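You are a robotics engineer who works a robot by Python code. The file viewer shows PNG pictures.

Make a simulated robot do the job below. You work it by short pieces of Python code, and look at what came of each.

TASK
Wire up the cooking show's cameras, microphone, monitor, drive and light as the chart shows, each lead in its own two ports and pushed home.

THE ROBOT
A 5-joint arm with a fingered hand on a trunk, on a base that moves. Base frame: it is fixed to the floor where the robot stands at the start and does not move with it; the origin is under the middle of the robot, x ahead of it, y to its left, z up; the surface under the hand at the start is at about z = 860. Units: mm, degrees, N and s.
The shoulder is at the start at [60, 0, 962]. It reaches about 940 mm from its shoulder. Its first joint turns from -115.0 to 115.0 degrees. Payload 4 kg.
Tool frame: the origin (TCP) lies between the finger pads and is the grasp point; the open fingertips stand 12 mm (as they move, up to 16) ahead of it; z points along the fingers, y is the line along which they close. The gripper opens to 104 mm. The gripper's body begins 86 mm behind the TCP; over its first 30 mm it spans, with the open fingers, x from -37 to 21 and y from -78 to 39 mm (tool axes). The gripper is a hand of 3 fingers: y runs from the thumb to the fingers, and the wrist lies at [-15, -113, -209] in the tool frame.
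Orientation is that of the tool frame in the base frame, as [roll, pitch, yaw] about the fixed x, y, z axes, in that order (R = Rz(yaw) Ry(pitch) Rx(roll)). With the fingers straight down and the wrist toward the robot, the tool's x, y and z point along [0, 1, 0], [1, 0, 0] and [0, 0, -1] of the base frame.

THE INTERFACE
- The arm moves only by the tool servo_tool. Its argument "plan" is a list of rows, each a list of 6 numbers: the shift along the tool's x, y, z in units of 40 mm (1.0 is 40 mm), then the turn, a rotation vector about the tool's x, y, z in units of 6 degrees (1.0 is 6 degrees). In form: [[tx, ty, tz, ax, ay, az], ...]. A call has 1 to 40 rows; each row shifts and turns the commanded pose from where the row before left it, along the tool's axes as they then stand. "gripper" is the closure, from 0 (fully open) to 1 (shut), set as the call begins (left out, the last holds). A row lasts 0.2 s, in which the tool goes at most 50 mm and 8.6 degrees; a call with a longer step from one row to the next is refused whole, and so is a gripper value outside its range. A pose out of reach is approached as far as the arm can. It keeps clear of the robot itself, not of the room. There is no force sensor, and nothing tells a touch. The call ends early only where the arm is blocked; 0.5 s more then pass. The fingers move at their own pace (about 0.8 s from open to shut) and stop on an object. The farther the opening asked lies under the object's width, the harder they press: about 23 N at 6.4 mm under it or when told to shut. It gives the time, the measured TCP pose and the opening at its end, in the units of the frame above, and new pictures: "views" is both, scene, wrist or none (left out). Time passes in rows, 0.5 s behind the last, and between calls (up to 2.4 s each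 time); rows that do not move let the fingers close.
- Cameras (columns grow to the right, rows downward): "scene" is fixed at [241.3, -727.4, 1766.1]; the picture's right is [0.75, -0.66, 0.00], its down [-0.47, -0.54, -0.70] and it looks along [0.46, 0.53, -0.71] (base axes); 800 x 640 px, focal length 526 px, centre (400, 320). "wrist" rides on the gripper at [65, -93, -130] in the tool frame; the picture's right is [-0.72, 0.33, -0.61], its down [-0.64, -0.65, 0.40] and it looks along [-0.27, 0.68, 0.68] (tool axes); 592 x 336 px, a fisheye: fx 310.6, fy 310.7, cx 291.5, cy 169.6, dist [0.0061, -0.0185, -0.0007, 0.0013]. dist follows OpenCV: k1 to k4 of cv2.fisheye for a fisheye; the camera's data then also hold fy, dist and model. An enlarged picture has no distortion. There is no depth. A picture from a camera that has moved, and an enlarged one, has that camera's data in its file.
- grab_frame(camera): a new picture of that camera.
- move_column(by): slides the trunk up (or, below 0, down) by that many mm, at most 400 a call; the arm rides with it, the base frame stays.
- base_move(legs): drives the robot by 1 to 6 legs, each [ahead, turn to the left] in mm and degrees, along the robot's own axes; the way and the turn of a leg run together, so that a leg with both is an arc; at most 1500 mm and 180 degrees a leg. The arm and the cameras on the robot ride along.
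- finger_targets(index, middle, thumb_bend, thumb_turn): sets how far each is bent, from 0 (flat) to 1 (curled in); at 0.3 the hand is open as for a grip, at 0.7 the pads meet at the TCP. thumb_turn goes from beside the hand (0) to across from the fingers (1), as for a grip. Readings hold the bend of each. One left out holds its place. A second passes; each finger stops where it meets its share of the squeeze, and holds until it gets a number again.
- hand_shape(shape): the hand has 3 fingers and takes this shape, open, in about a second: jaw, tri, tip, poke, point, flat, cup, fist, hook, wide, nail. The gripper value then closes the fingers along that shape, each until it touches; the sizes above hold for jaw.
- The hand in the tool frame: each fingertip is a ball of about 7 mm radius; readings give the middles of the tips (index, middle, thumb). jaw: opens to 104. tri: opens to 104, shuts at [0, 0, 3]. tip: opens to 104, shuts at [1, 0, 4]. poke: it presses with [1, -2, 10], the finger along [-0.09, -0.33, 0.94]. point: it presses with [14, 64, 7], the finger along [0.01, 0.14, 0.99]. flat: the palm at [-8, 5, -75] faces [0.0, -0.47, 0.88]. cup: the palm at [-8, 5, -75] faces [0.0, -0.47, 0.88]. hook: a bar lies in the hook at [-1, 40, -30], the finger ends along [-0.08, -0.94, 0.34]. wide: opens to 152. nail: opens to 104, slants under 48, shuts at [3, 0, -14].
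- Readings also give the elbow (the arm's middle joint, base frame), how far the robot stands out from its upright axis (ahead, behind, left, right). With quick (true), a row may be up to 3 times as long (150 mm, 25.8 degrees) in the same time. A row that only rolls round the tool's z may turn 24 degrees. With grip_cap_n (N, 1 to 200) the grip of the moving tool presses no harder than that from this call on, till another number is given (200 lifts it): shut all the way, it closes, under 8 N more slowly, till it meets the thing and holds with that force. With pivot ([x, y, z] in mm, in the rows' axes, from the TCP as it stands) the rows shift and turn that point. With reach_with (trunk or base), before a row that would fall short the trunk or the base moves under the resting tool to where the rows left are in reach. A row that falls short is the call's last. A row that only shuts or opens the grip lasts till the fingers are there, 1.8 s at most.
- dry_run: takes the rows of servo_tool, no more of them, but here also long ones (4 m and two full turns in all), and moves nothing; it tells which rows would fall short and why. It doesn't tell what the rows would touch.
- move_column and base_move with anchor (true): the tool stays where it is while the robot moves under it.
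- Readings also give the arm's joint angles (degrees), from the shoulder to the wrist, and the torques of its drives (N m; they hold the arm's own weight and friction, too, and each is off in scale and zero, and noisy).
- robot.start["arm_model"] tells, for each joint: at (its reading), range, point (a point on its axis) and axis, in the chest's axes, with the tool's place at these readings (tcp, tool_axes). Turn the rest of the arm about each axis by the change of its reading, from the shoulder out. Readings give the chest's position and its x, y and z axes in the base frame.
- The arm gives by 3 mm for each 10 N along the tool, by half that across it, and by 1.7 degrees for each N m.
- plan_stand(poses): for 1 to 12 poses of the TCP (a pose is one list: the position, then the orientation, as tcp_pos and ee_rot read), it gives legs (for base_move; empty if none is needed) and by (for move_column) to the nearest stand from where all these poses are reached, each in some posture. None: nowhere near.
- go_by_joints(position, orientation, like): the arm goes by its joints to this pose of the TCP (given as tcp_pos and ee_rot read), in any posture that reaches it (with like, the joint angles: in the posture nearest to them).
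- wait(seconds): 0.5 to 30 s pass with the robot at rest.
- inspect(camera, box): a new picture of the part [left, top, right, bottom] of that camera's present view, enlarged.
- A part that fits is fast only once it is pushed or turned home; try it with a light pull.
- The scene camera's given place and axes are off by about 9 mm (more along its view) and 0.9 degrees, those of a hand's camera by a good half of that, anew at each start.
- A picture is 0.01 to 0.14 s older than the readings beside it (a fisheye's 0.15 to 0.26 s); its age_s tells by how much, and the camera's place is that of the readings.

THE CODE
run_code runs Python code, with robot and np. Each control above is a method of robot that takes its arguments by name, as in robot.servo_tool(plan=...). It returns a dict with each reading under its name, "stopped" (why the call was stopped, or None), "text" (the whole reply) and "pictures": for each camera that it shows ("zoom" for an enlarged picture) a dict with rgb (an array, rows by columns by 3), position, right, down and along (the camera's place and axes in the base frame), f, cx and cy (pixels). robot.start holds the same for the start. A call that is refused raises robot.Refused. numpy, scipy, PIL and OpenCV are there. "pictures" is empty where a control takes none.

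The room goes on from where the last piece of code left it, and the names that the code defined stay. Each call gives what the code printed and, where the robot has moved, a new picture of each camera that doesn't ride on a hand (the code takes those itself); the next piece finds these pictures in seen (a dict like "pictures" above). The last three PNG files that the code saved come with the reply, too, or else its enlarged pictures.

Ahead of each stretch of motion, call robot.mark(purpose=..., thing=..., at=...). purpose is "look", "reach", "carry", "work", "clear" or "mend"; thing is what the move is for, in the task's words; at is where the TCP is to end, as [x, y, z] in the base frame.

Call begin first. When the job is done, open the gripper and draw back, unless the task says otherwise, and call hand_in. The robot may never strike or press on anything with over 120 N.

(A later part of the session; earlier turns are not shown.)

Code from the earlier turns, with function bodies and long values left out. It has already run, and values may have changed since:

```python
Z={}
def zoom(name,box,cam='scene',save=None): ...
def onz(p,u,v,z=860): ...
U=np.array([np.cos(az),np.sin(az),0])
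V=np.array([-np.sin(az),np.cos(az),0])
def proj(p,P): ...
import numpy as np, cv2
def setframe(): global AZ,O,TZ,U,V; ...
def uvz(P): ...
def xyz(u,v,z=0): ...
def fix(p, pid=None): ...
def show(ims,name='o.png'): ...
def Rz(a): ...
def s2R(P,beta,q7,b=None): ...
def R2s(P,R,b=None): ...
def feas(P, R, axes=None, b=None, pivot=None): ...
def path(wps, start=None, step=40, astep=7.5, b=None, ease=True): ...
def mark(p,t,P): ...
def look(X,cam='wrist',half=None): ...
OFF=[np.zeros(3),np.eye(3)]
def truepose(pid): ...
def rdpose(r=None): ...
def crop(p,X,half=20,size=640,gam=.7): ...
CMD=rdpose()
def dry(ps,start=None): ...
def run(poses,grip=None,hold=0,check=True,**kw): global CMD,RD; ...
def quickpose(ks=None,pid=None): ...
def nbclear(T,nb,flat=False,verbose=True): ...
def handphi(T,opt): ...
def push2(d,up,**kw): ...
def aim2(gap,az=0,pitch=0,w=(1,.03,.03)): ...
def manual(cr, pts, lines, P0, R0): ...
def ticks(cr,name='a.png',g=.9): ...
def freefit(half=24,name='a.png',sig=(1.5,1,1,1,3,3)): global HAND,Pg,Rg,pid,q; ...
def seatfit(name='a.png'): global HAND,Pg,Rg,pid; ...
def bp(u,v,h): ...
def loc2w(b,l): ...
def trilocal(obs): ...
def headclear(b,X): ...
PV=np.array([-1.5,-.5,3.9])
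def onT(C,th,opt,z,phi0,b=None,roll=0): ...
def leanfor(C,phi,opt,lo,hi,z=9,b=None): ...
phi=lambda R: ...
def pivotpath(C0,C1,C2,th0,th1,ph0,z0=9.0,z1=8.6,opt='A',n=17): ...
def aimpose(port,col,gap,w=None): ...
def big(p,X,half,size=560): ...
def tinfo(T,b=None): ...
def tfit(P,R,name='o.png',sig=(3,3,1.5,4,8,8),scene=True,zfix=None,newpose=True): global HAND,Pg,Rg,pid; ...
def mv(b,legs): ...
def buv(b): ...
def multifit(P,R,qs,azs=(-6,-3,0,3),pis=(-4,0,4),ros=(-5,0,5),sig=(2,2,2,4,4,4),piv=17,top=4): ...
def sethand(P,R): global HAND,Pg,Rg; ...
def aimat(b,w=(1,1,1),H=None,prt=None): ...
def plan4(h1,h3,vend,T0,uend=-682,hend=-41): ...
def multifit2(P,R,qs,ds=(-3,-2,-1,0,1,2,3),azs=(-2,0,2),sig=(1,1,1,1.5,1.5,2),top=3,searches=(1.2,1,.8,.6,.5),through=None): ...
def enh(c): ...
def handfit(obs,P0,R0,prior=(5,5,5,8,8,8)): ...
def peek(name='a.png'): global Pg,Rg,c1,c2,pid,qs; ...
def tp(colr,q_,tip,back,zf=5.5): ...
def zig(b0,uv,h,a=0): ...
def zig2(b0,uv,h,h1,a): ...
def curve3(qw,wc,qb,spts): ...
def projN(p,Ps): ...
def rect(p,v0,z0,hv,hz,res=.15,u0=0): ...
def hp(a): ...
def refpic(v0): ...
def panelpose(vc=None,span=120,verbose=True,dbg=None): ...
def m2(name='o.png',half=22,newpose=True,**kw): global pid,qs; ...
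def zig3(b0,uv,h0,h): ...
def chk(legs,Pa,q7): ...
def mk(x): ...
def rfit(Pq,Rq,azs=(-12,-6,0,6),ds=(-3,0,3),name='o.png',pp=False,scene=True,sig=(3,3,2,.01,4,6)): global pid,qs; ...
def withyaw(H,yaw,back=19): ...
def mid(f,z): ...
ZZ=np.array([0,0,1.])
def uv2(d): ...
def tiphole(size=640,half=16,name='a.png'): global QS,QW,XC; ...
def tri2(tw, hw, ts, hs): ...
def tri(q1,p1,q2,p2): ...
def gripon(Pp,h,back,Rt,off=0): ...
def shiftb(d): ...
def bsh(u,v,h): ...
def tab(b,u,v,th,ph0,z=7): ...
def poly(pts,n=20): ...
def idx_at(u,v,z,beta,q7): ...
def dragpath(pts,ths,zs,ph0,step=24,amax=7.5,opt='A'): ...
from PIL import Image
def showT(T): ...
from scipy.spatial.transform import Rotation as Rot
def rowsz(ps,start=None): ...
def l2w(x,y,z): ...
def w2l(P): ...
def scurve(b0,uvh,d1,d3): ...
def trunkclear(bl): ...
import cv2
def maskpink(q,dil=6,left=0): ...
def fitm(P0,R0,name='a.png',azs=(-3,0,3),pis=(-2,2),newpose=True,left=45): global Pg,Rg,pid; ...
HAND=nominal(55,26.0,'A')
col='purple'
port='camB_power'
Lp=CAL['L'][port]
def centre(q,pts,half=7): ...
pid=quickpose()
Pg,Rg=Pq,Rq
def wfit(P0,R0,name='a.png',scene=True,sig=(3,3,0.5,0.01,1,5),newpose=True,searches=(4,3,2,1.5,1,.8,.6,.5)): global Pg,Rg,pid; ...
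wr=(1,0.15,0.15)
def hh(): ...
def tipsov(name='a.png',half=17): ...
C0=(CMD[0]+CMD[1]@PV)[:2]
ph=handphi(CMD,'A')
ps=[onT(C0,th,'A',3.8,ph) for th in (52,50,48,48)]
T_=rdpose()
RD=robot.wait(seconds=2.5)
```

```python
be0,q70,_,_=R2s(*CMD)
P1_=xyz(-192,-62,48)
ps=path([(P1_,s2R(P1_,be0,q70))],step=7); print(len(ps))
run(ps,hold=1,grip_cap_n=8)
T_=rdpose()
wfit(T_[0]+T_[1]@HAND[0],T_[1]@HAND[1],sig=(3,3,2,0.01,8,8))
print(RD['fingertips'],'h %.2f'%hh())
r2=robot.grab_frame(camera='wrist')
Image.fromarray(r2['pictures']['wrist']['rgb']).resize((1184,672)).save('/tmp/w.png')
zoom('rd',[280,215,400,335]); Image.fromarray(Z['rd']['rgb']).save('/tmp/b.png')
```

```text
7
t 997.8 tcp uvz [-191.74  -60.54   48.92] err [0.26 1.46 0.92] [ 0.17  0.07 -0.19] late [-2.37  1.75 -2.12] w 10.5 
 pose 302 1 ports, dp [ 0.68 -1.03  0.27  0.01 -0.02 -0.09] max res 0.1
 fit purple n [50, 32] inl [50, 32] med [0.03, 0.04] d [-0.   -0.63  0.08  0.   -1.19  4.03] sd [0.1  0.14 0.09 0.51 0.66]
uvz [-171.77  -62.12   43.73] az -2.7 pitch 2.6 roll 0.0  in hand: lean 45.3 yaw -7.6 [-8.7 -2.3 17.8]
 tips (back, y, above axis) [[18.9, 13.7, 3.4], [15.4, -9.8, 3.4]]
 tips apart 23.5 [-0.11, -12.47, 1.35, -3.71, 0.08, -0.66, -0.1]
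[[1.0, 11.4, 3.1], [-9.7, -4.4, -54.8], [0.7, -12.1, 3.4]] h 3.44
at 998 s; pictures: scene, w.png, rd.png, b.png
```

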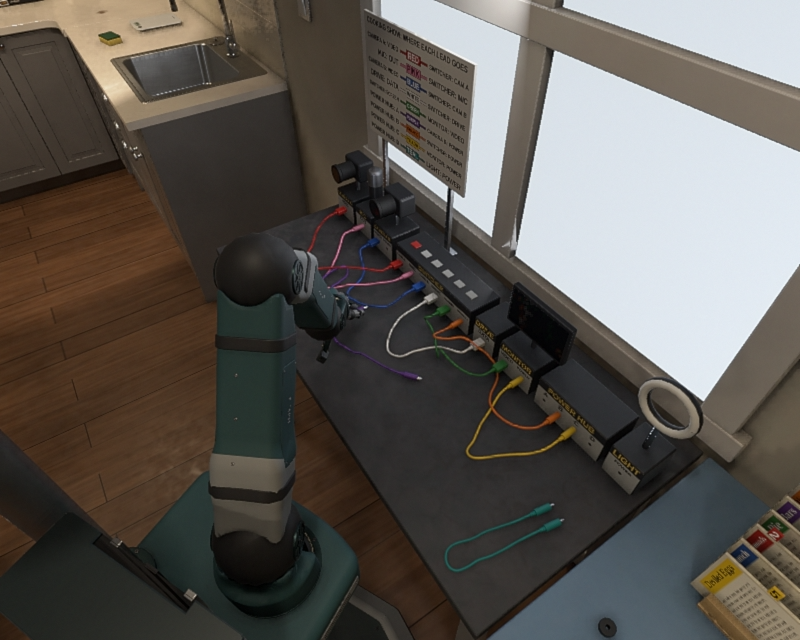

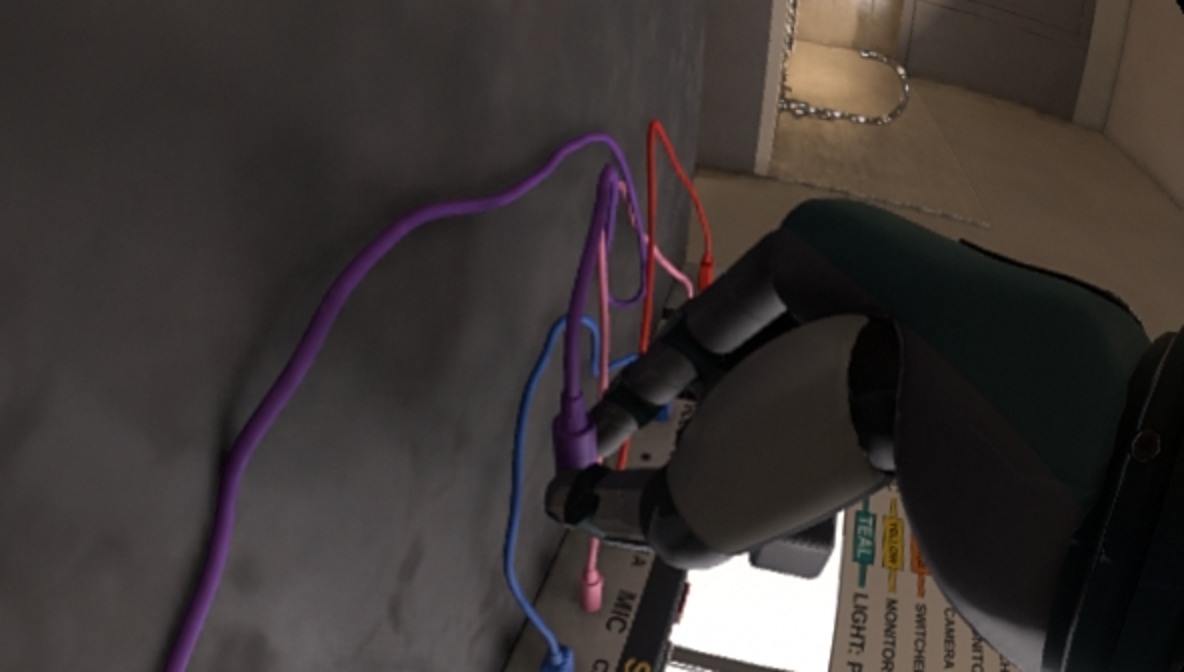

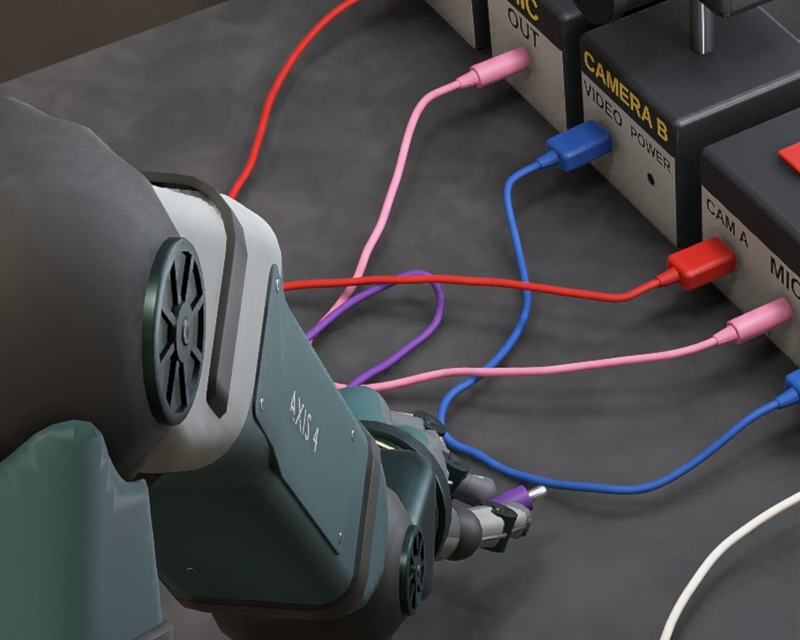

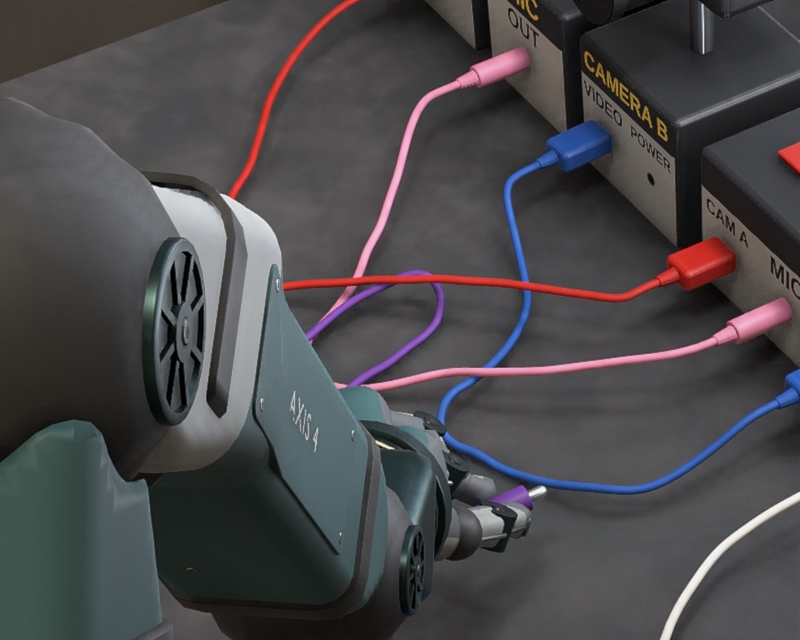

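```python
P1_=xyz(-135,15,60)
ps=path([(P1_,s2R(P1_,be0,q70))],step=13); print(len(ps))
run(ps,hold=1)
T_=rdpose()
wfit(T_[0]+T_[1]@HAND[0],T_[1]@HAND[1],sig=(3,3,2,0.01,8,8))
print(RD['fingertips'],'h %.2f'%hh())
r2=robot.grab_frame(camera='wrist')
Image.fromarray(r2['pictures']['wrist']['rgb']).resize((1184,672)).save('/tmp/w.png')
```

```text
9
t 1000.1 tcp uvz [-133.97   14.66   61.36] err [ 1.03 -0.34  1.36] [ 0.24  0.15 -0.2 ] late [ 0.31 -0.68 -1.38] w 10.4 
 pose 303 0 ports, dp [0. 0. 0. 0. 0. 0.] max res 0.0
 fit purple n [52, 25] inl [51, 25] med [0.09, 0.04] d [ 0.17  0.52 -0.11  0.    1.74  5.4 ] sd [0.14 0.21 0.15 0.55 0.59]
uvz [-114.64   16.08   55.3 ] az 3.2 pitch 0.8 roll -0.1  in hand: lean 47.1 yaw -2.3 [-8.5 -0.4 18.4]
 tips (back, y, above axis) [[18.2, 11.8, 3.5], [16.8, -11.7, 3.5]]
 tips apart 23.5 [-0.66, -14.33, 1.39, -4.12, 0.06, -0.66, -0.1]
[[1.0, 11.4, 3.1], [-9.7, -4.4, -54.8], [0.7, -12.1, 3.4]] h 3.49
at 1000 s; pictures: scene, a.png, w.png
```

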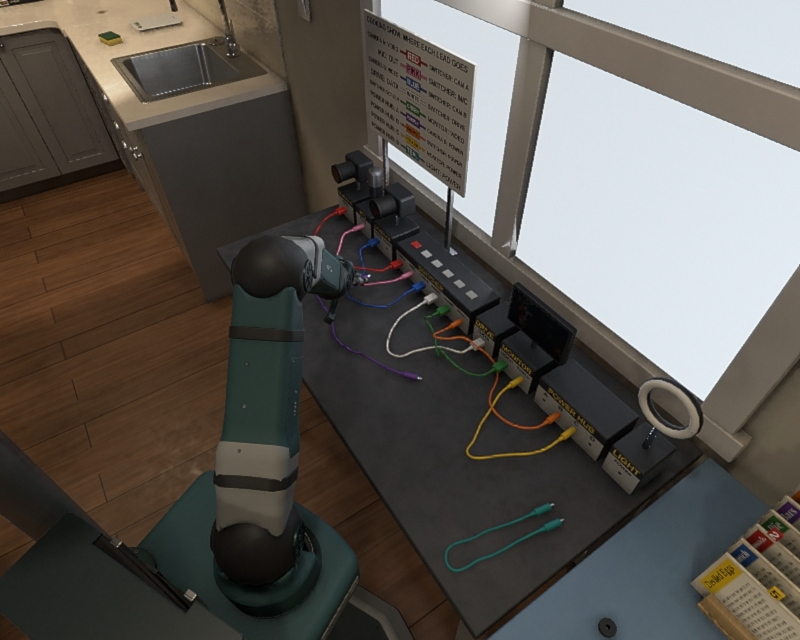

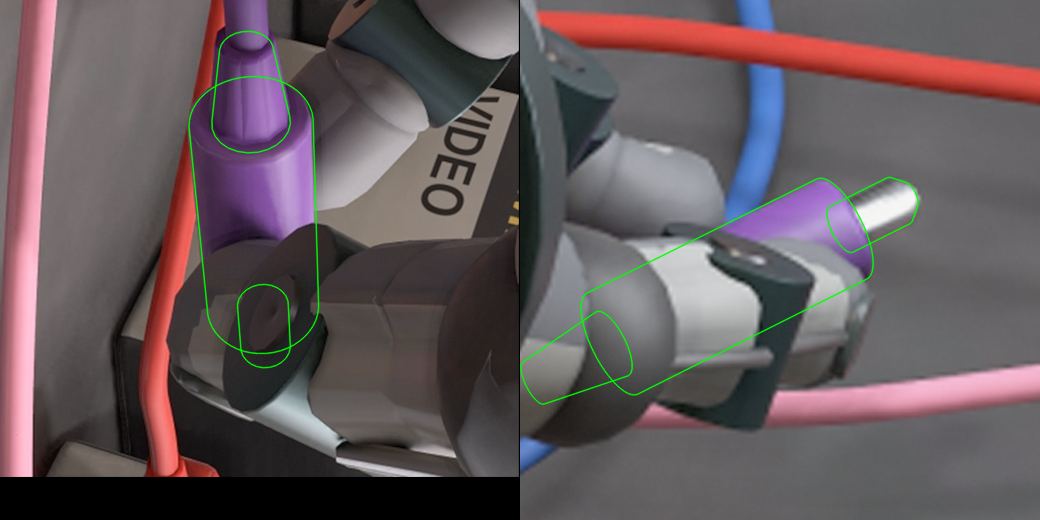

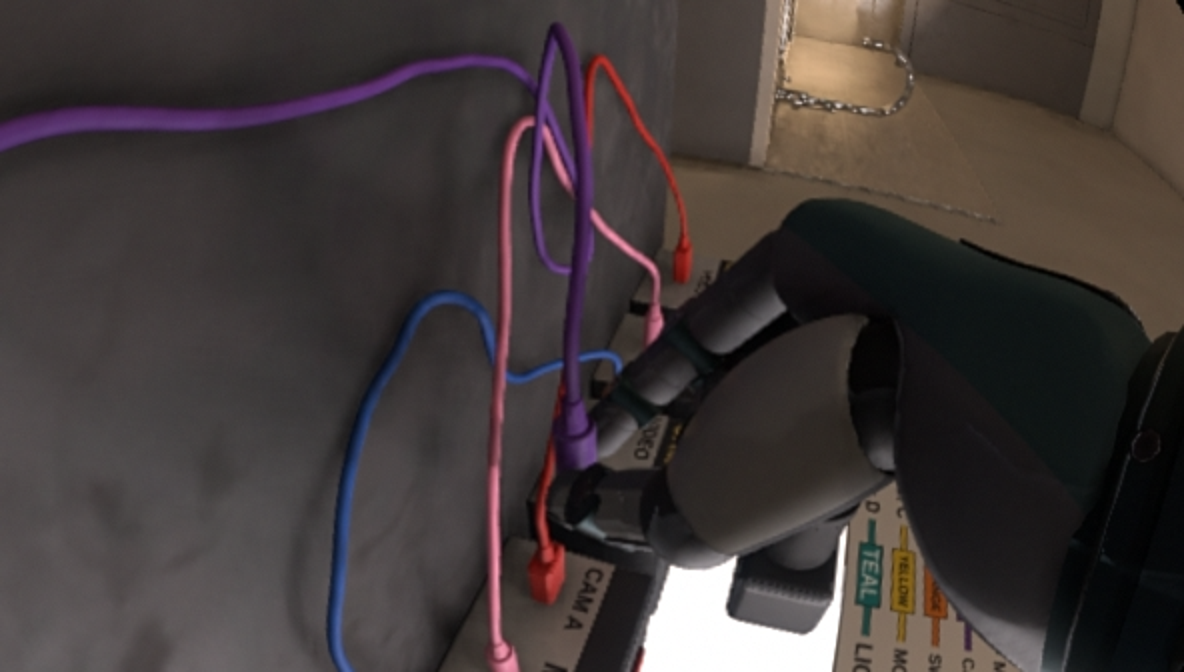

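```python
OFF[0]*=0;OFF[1]=np.eye(3)
T=aimpose(port,col,7,wr); print(tinfo(T),nbclear(T,'camB_video',flat=True))
be,q7_,_,_=R2s(*T)
P2_=xyz(-78,82,60); P3_=T[0]-10*U-2*V+8*ZZ
ps=path([(P2_,s2R(P2_,(be+be0)/2,(q7_+q70)/2)),(P3_,s2R(P3_,be,q7_)),T],step=14); print(len(ps),dry(ps))
run(ps,hold=3)
m2('a.png'); print(RD['fingertips'],'h %.2f'%hh())
```

```text
aim uvz [-16.01 106.63  31.31] az 0.2 pitch -0.1 roll 2.6 631
tcp [-35. 106.  38.] D 631 ok True q [-22.  60.  63.  -3. -58.] beta 59 cam [-170.    4.   75.] {'body': (np.float64(15.0), 'idx2'), 'boot': (np.float64(17.4), 'idx2'), 'cord': (np.float64(18.4), 'idx2'), 'table': (np.float64(26.0), 'th1')}
12 every row is in reach
t 1003.2 tcp uvz [-34.41 106.84  39.67] err [0.88 0.91 2.04] [-0.07 -0.04  0.01] late [0.38 1.74 0.93] w 7.7 
 panel pose 304 5 patches, dp [-0.03 -1.71 -0.44] [-0.08  0.02 -0.06] rms 0.26 | ports: pose 304 0 ports, dp [0. 0. 0. 0. 0. 0.] max res 0.0
   n [0, 0] inl [0, 0] med [None, None] uvz [-17.61 103.28  33.52] az -1.9 pitch -0.0 roll 2.5
   n [0, 0] inl [0, 0] med [None, None] uvz [-17.6  104.16  33.52] az 0.1 pitch -0.0 roll 2.5
uvz [-17.61 103.28  33.52] az -1.9 pitch -0.0 roll 2.5  in hand: lean 47.0 yaw -4.2 [-7.3 -2.8 16.1]
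 tips (back, y, above axis) [[15.2, 13.0, 2.1], [14.1, -8.6, 3.2]]
TIP [-8.61 -3.66  2.22] [-0.37, -18.59, 1.24, -5.13, 0.07, -0.69, -0.09]
[[0.9, 10.2, 4.2], [-9.3, -4.6, -46.9], [0.4, -11.4, 3.1]] h 2.79
at 1003 s; pictures: scene, a.png
```

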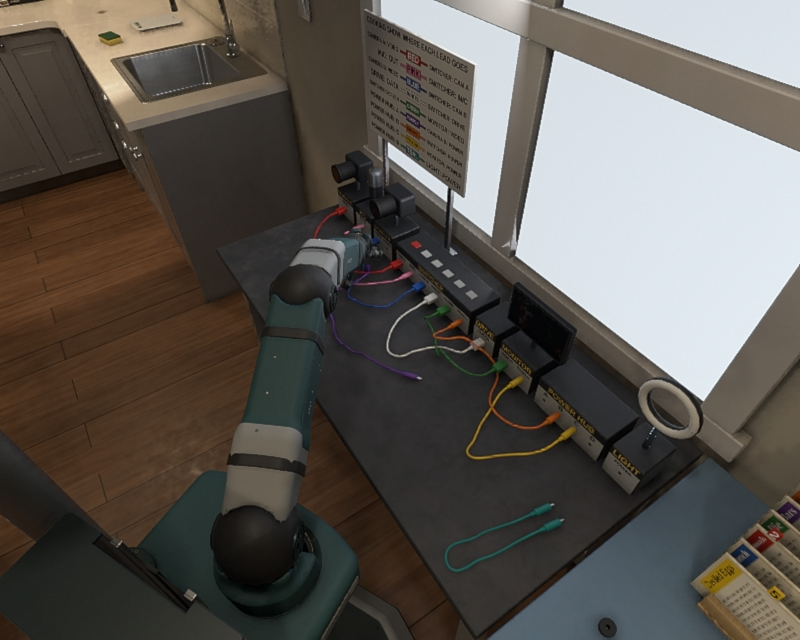

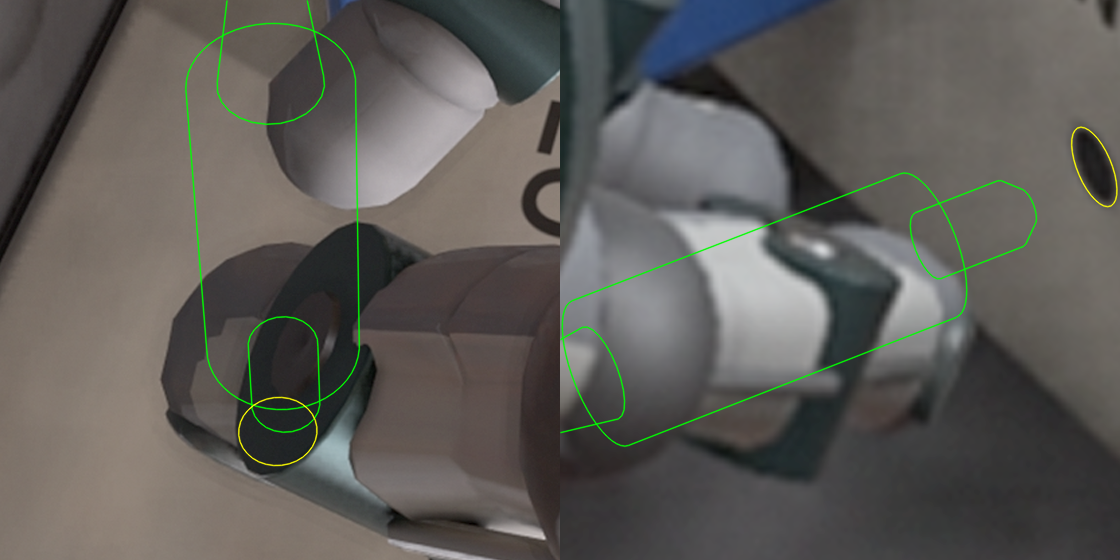

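```python
r2=robot.grab_frame(camera='wrist')
Image.fromarray(r2['pictures']['wrist']['rgb']).resize((1184,672)).save('/tmp/w.png')
zoom('rd',[325,235,415,315]); Image.fromarray(Z['rd']['rgb']).save('/tmp/b.png')
```

```text
at 1003 s; pictures: w.png, rd.png, b.png
```

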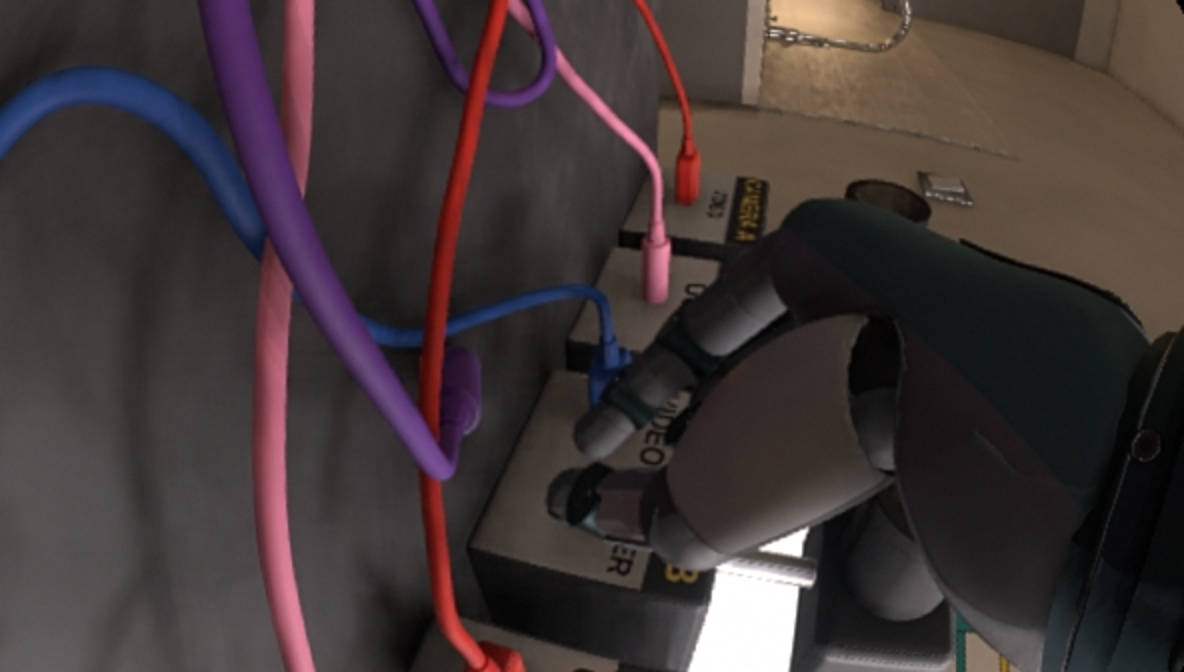

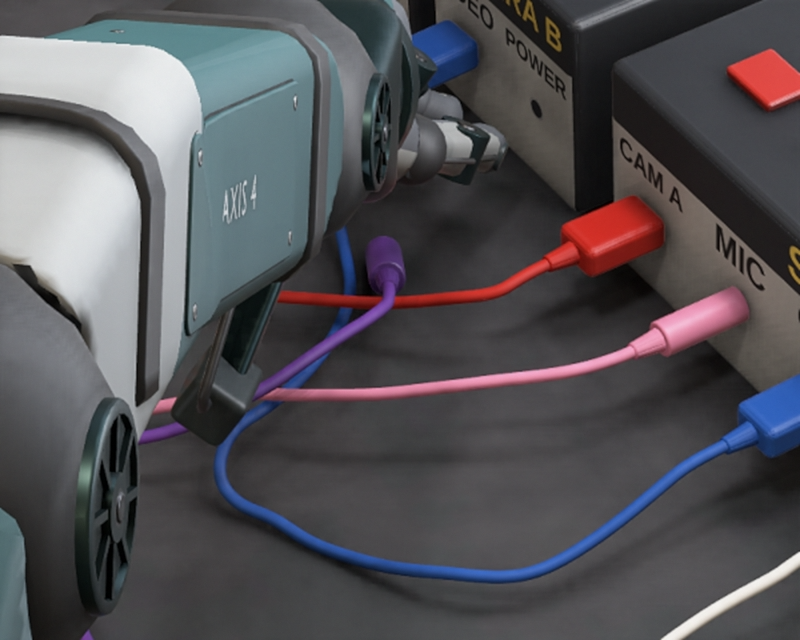

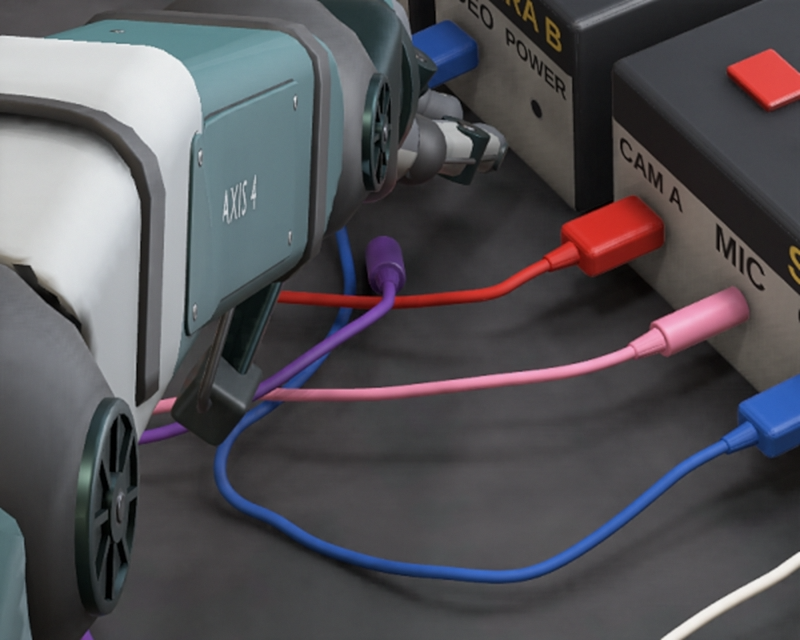

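```python
qwf=fix(r2['pictures']['wrist'],pid); qs=fix(Z['rd'])
def curve(wpts,spts,zr=(-2,45),qw=None,qq=None,sc=0.5):
    qw=qw or qwf; qq=qq or qs
    wc=poly(np.array(wpts)*sc,30); out=[]
    for (x,y) in spts:
        zs=np.arange(zr[0],zr[1],0.4); Ps=np.array([onz(qq,x,y,TZ+z) for z in zs]); pr=np.array([proj(qw,P)[:2] for P in Ps])
        d=np.min(np.linalg.norm(wc[None]-pr[:,None],axis=2),axis=1); i=d.argmin(); out.append(uvz(Ps[i])); print(np.round(out[-1],1),round(d[i],1),end=' | ')
    print(); return np.array(out)
print('purple'); cpu=curve([(228,0),(240,100),(265,190),(305,275),(360,360),(410,425),(440,462),(450,455)],[(386,303),(365,320),(330,345),(290,372),(262,391),(160,434)])
print('red'); crd=curve([(498,0),(475,100),(455,200),(438,300),(430,400),(432,500),(440,590),(460,635)],[(285,297),(340,300),(410,301),(470,296),(510,283)])
print('pink'); cpk=curve([(298,0),(297,150),(280,270),(270,380),(268,480),(278,580),(298,660)],[(165,405),(290,394),(350,393),(420,387),(500,379),(580,367)])
print('blue'); cbl=curve([(0,135),(50,95),(100,85),(160,105),(210,165),(245,225),(290,285),(370,330),(420,338),(470,322),(530,302),(590,293)],[(345,245),(348,290),(338,330),(300,378),(262,408),(235,432),(221,468),(230,497),(275,520)])
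print('plug',uvz(tri(qwf,(229,206),qs,(389,277))),uvz(tri(qwf,(230,182),qs,(384,250))))
```

```text
purple
[-89.5  55.4  27.2] 0.2 | [-100.2   50.2   29.2] 0.2 | [-117.1   43.    32.4] 0.2 | [-136.5   33.5   38. ] 0.4 | [-147.4   32.    36.8] 0.3 | [-165.3   71.1   -2. ] 10.3 | 
red
[-108.4   87.8   15.6] 0.5 | [-95.2  75.4  16.8] 0.3 | [-79.3  58.   21.2] 0.3 | [-64.   46.2  24.4] 0.3 | [-46.8  49.9  18.8] 0.2 | 
pink
[-157.3   82.2   -2. ] 1.2 | [-122.8   62.     0.4] 0.6 | [-128.    11.5   41.6] 0.2 | [-103.1   12.3   30.8] 3.0 | [-70.5  18.7  12.8] 7.4 | [-37.8  23.2  -2. ] 13.9 | 
blue
[-73.9 109.1   6. ] 0.4 | [-84.2  90.    5.2] 0.4 | [-96.1  76.6   3.6] 0.2 | [-123.2   53.2   14. ] 0.2 | [-144.5   39.2   22.8] 0.3 | [-154.4   39.4   17.6] 0.4 | [-163.6   32.8   12.4] 0.3 | [-163.6   28.7    3.2] 0.3 | [-154.8   16.9   -2. ] 59.9 | 
plug [-76.71  76.5   17.6 ] [-63.04 103.34   3.19]
at 1003 s; pictures: none, as the robot has not moved
```

```python
import inspect as _i
print(inspect_src:=None)
print(tinfo(CMD)); print(RD.keys())
qs=fix(look(xyz(-130,40,10),'scene',half=70))
Image.fromarray(qs['rgb']).save('a.png')
w=robot.grab_frame(camera='wrist')['pictures']['wrist']
Image.fromarray(w['rgb']).resize((1184,672),Image.LANCZOS).save('b.png')
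s=robot.grab_frame(camera='scene')['pictures']['scene']
Image.fromarray(s['rgb']).resize((1200,960),Image.LANCZOS).save('c.png')
print(qs['rgb'].shape)
```

```text
None
tcp [-35. 106.  38.] D 631 ok True q [-22.  60.  63.  -3. -58.] beta 59 cam [-170.    4.   75.]
dict_keys(['stopped', 'text', 'time', 'tcp_pos', 'ee_rot', 'gripper_width', 'shape', 'bend', 'fingertips', 'joint angles', 'joint torques', 'elbow', "joints allow a turn about the tool's z of", 'trunk travel left (down, up)', 'robot x, y, heading', 'stands out', 'chest position', 'chest axes', 'pictures'])
(640, 800, 3)
at 1003 s; pictures: a.png, b.png, c.png
```

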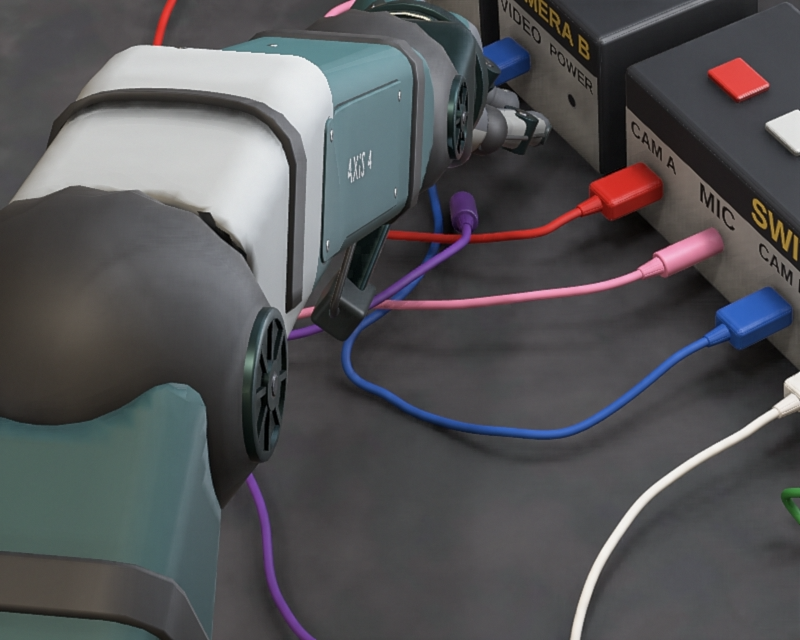

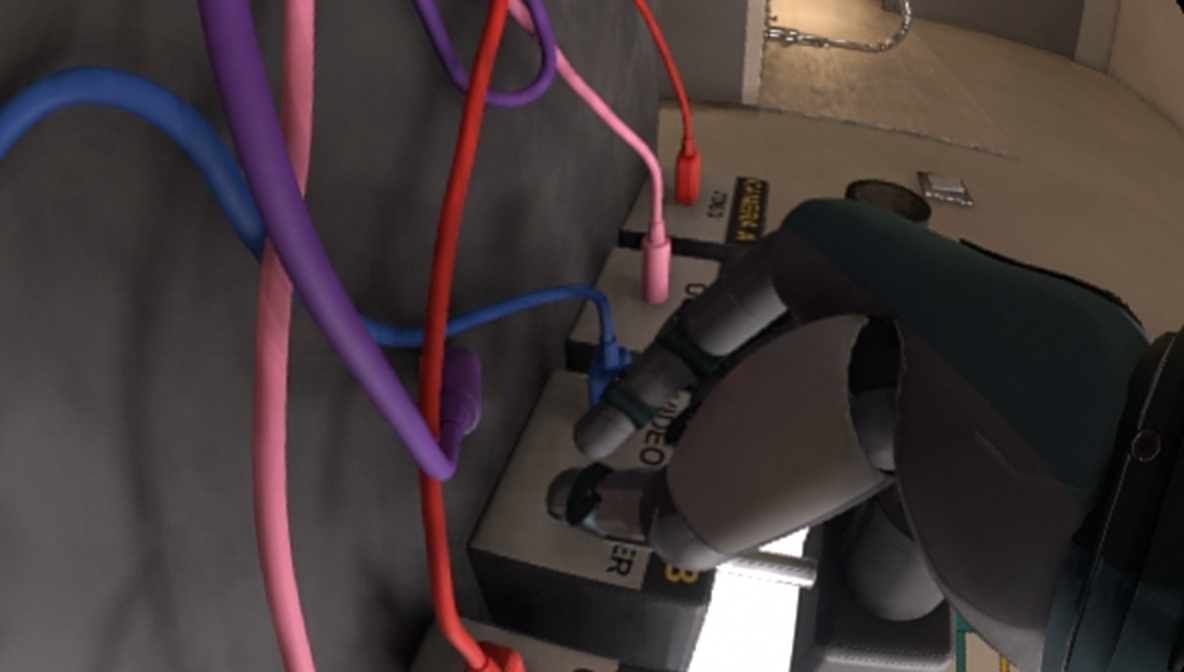

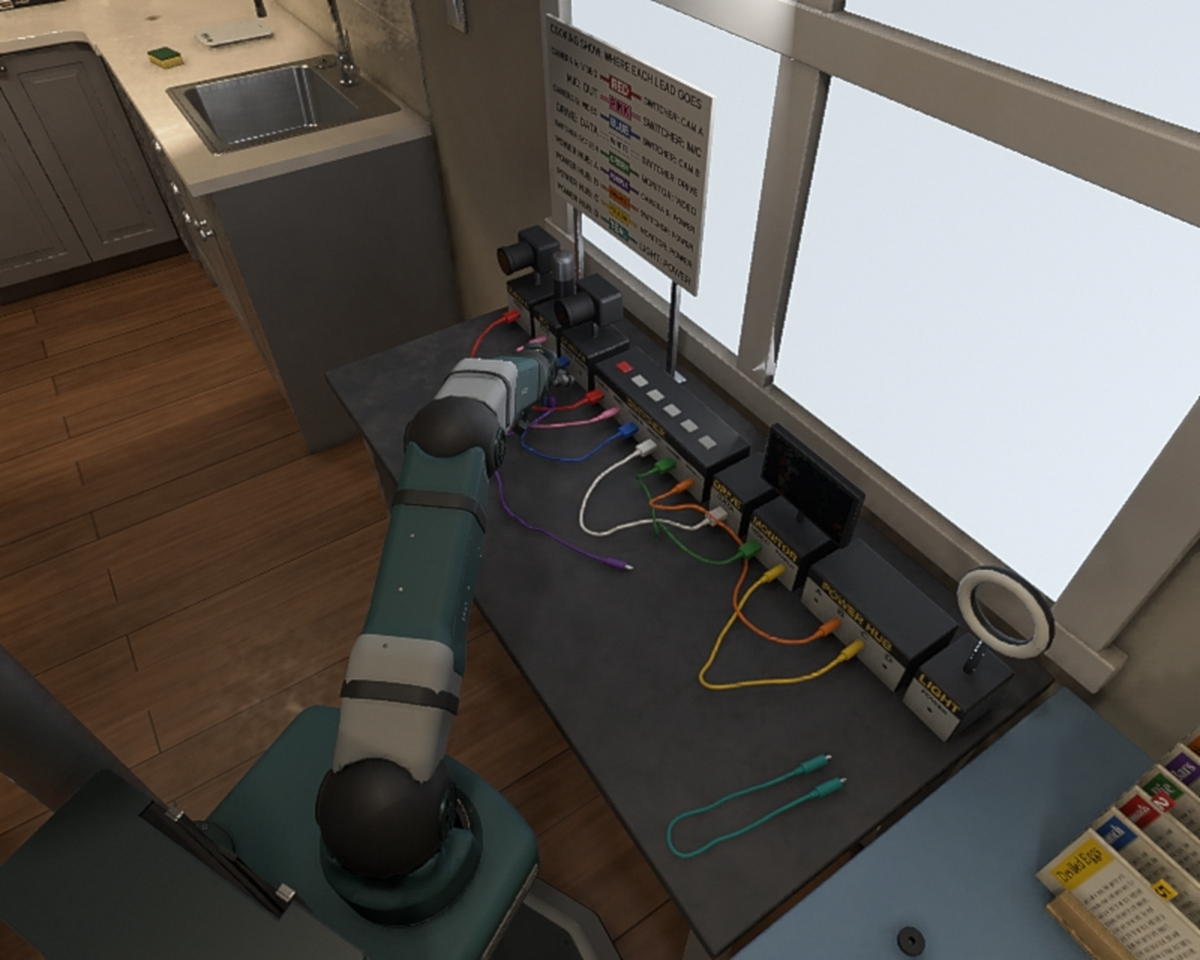

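```python
C=xyz(-106,48,0)[:2]
for ln in (45,50,55):
    T=onT(C,ln,'A',24,10); showT(T); print(handphi(T,'A'),R2s(*T)[:2])
Tc=onT(C,52,'A',24,10)
Tp=(Tc[0]+np.array([0,0,38])-12*U-6*V,Tc[1]); Tp=feas(*Tp) 
P1=CMD[0]-25*U-12*V+[0,0,17]; bb,q7,_,_=R2s(*CMD)
ps=path([(P1,s2R(P1,bb-1,q7+1)),Tp],step=25)
print(rowsz(ps)); print(tinfo(Tp))
mark('mend','purple lead, slipped plug',Tp[0])
run(ps,grip=.78,hold=2)
pid=quickpose()
qwf=fix(robot.grab_frame(camera='wrist')['pictures']['wrist'],pid)
Image.fromarray(qwf['rgb']).resize((1184,672),Image.LANCZOS).save('b.png')
qs=fix(look(xyz(-150,30,10),'scene',half=70))
Image.fromarray(qs['rgb']).save('a.png')
```

```text
tcp [-110.   48.   26.] D 548 ok True q [-24.  48.  89. -12. -59.] beta 56 cam [-240.  -55.   73.] z [ 0.71  0.05 -0.71] y [-0.07  1.    0.  ] x [-0.71 -0.05 -0.71]
4.2121956681748145 (np.float64(55.61630622007284), np.float64(-58.96356895272439))
tcp [-110.   48.   25.] D 538 ok True q [-24.  48.  91. -18. -63.] beta 59 cam [-239.  -62.   60.] z [ 0.76  0.09 -0.64] y [-0.12  0.99 -0.  ] x [-0.64 -0.07 -0.77]
6.681871145773499 (np.float64(59.11198384301914), np.float64(-63.21052073707847))
tcp [-110.   48.   25.] D 530 ok True q [-24.  48.  94. -25. -67.] beta 63 cam [-237.  -67.   47.] z [ 0.81  0.12 -0.57] y [-0.15  0.99  0.  ] x [-0.57 -0.09 -0.82]
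8.75332864904101 (np.float64(62.736434287611885), np.float64(-67.15294560351994))
(array([0.5, 0.7, 2.2, 2.4, 2.4, 0.7]), array([11.8, 23.4, 23.5, 23.6, 23.6,  7.1]))
tcp [-122.   42.   63.] D 520 ok True q [-24.  42.  96. -19. -65.] beta 60 cam [-250.  -71.   93.]
t 1005.3 tcp uvz [-121.94   42.27   66.29] err [0.08 0.3  3.08] [ 0.17 -0.13 -0.06] late [-1.08  1.04  0.76] w 22.4 
 pose 305 0 ports, dp [0. 0. 0. 0. 0. 0.] max res 0.0
at 1005 s; pictures: scene, b.png, a.png
```

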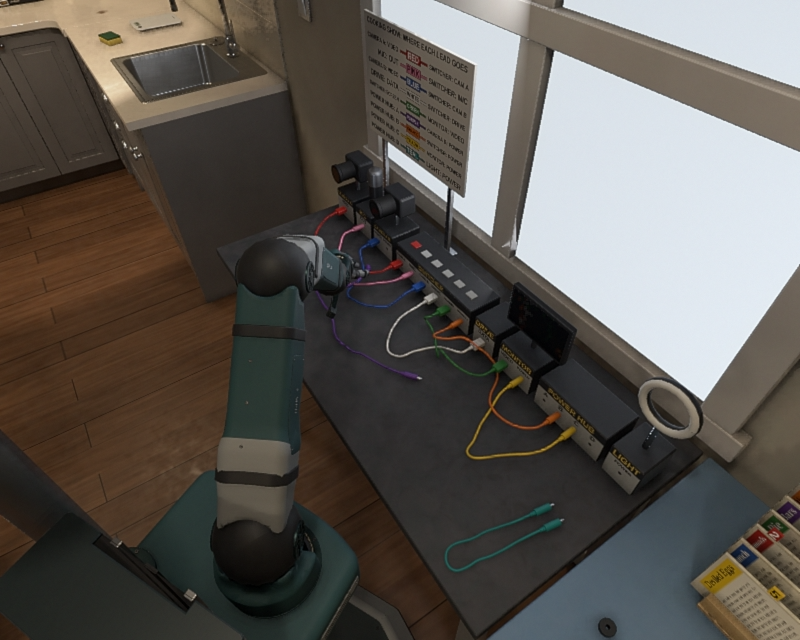

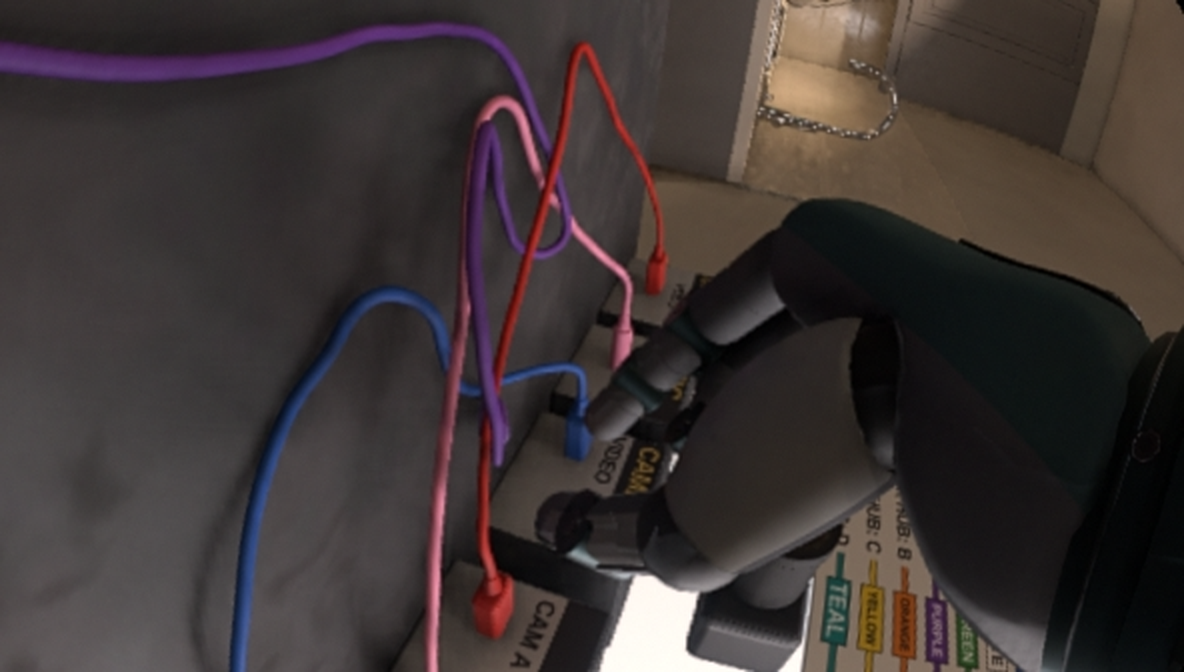

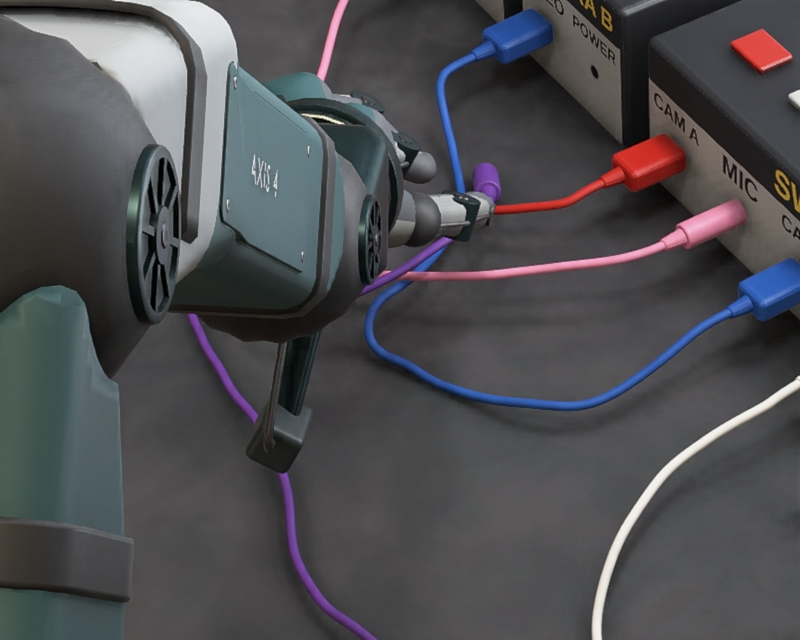

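```python
for p in [(0,55),(150,68),(300,55),(380,33),(450,30),(495,42),(525,90),(545,145),(562,190),(568,225),(550,252),(525,250),(505,215),(497,170),(490,135)]:
    print(p,uvz(onz(qwf,p[0]/2,p[1]/2,TZ+3)).round())
print('pink')
for p in [(478,130),(490,105),(505,100),(520,110),(540,170),(575,225)]:
    print(p,uvz(onz(qwf,p[0]/2,p[1]/2,TZ+3)).round())
print('blue')
for p in [(238,660),(250,540),(275,440),(310,380),(345,325),(385,295),(425,305),(440,345),(450,385),(500,383)]:
    print(p,uvz(onz(qwf,p[0]/2,p[1]/2,TZ+2.5)).round())
cv=curve([(486,130),(478,200),(476,260),(482,330),(490,390),(497,420)],[(365,290),(385,280),(405,268),(425,254),(448,240)])
cv=curve([(478,130),(466,250),(460,330),(445,430),(435,560),(432,660)],[(385,275),(410,276),(440,276),(480,274),(540,268)])
qz=fix(look(xyz(-130,60,20),'wrist',half=75),pid); Image.fromarray(qz['rgb']).save('b.png')
```

```text
(0, 55) [-229.  -21.    3.]
(150, 68) [-223.   -3.    3.]
(300, 55) [-220.   28.    3.]
(380, 33) [-219.   54.    3.]
(450, 30) [-215.   85.    3.]
(495, 42) [-208.  113.    3.]
(525, 90) [-188.  137.    3.]
(545, 145) [-162.  159.    3.]
(562, 190) [-133.  184.    3.]
(568, 225) [-109.  197.    3.]
(550, 252) [-106.  172.    3.]
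(525, 250) [-123.  141.    3.]
(505, 215) [-148.  120.    3.]
(497, 170) [-167.  114.    3.]
(490, 135) [-181.  109.    3.]
pink
(478, 130) [-185.  100.    3.]
(490, 105) [-190.  109.    3.]
(505, 100) [-189.  120.    3.]
(520, 110) [-183.  133.    3.]
(540, 170) [-153.  155.    3.]
(575, 225) [-104.  208.    3.]
blue
(238, 660) [-97. -28.   2.]
(250, 540) [-126.  -15.    2.]
(275, 440) [-145.   -1.    2.]
(310, 380) [-152.   13.    2.]
(345, 325) [-158.   27.    2.]
(385, 295) [-157.   45.    2.]
(425, 305) [-142.   63.    2.]
(440, 345) [-122.   70.    2.]
(450, 385) [-101.   75.    2.]
(500, 383) [-68. 117.   2.]
[-165.5   29.1   38.8] 0.2 | [-155.7   29.    39.6] 0.3 | [-145.2   30.    40.4] 0.1 | [-132.9   34.1   39.2] 1.1 | [-115.3   45.6   30. ] 8.0 | 
[-144.4   51.6   19.6] 0.3 | [-137.2   41.8   22.8] 0.5 | [-127.2   32.9   24.4] 0.1 | [-113.8   21.2   27.6] 0.2 | [-92.    6.9  30.8] 0.2 |
at 1005 s; pictures: b.png
```

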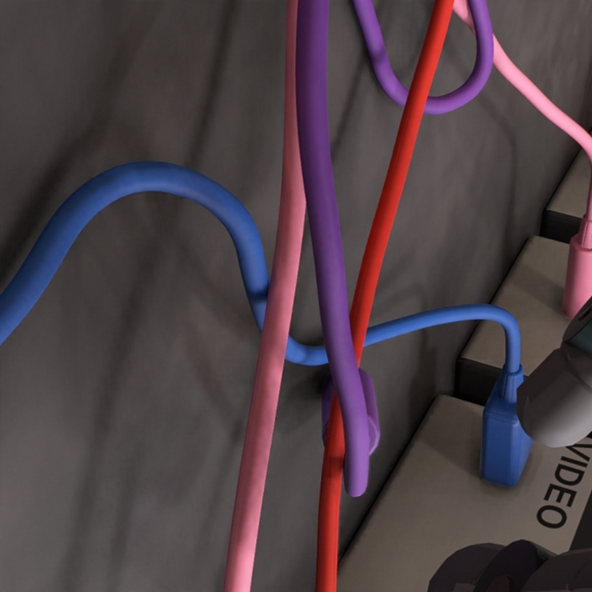

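```python
C=xyz(-104,48,0)[:2]
Tc=onT(C,44,'A',24,5); showT(Tc)
Tm=feas(Tc[0]+np.array([0,0,18])-3*U,Tc[1])
ps=path([Tm,Tc],step=15)
print(rowsz(ps))
mark('mend','purple lead, slipped plug',Tc[0])
run(ps,grip=.85,hold=2)
pid=quickpose()
qwf=fix(robot.grab_frame(camera='wrist')['pictures']['wrist'],pid)
qz=fix(look(xyz(-100,52,25),'wrist',half=60),pid)
qs=fix(look(xyz(-100,52,25),'scene',half=30))
show([qz['rgb'],qs['rgb']],'a.png')
print([uvz(RD['tcp_pos']+Rot.from_euler('xyz',RD['ee_rot'],degrees=True).as_matrix()@np.array(t)).round(1) for t in RD['fingertips']])
```

```text
tcp [-108.   48.   26.] D 551 ok True q [-24.  48.  88. -11. -58.] beta 55 cam [-238.  -54.   75.] z [ 0.69  0.04 -0.72] y [-0.06  1.    0.  ] x [-0.72 -0.04 -0.69]
(array([2.8, 5.2, 0.9, 0. ]), array([ 7.4, 14.7, 14.7,  4.4]))
t 1006.5 tcp uvz [-109.07   48.75   26.04] err [-1.25  0.48  0.28] [ 0.09  0.02 -0.1 ] late [-3.11  0.43 -1.99] w 15.5 
 pose 306 0 ports, dp [0. 0. 0. 0. 0. 0.] max res 0.0
Traceback (most recent call last):
  File "code541", line 12, in <module>
    show([qz['rgb'],qs['rgb']],'a.png')
    ~~~~^^^^^^^^^^^^^^^^^^^^^^^^^^^^^^^
ValueError: all the input array dimensions except for the concatenation axis must match exactly, but along dimension 0, the array at index 0 has size 592 and the array at index 1 has size 640
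at 1007 s; pictures: scene, 4803_zoom.png, 4805_zoom.png, 4806_zoom.png
```

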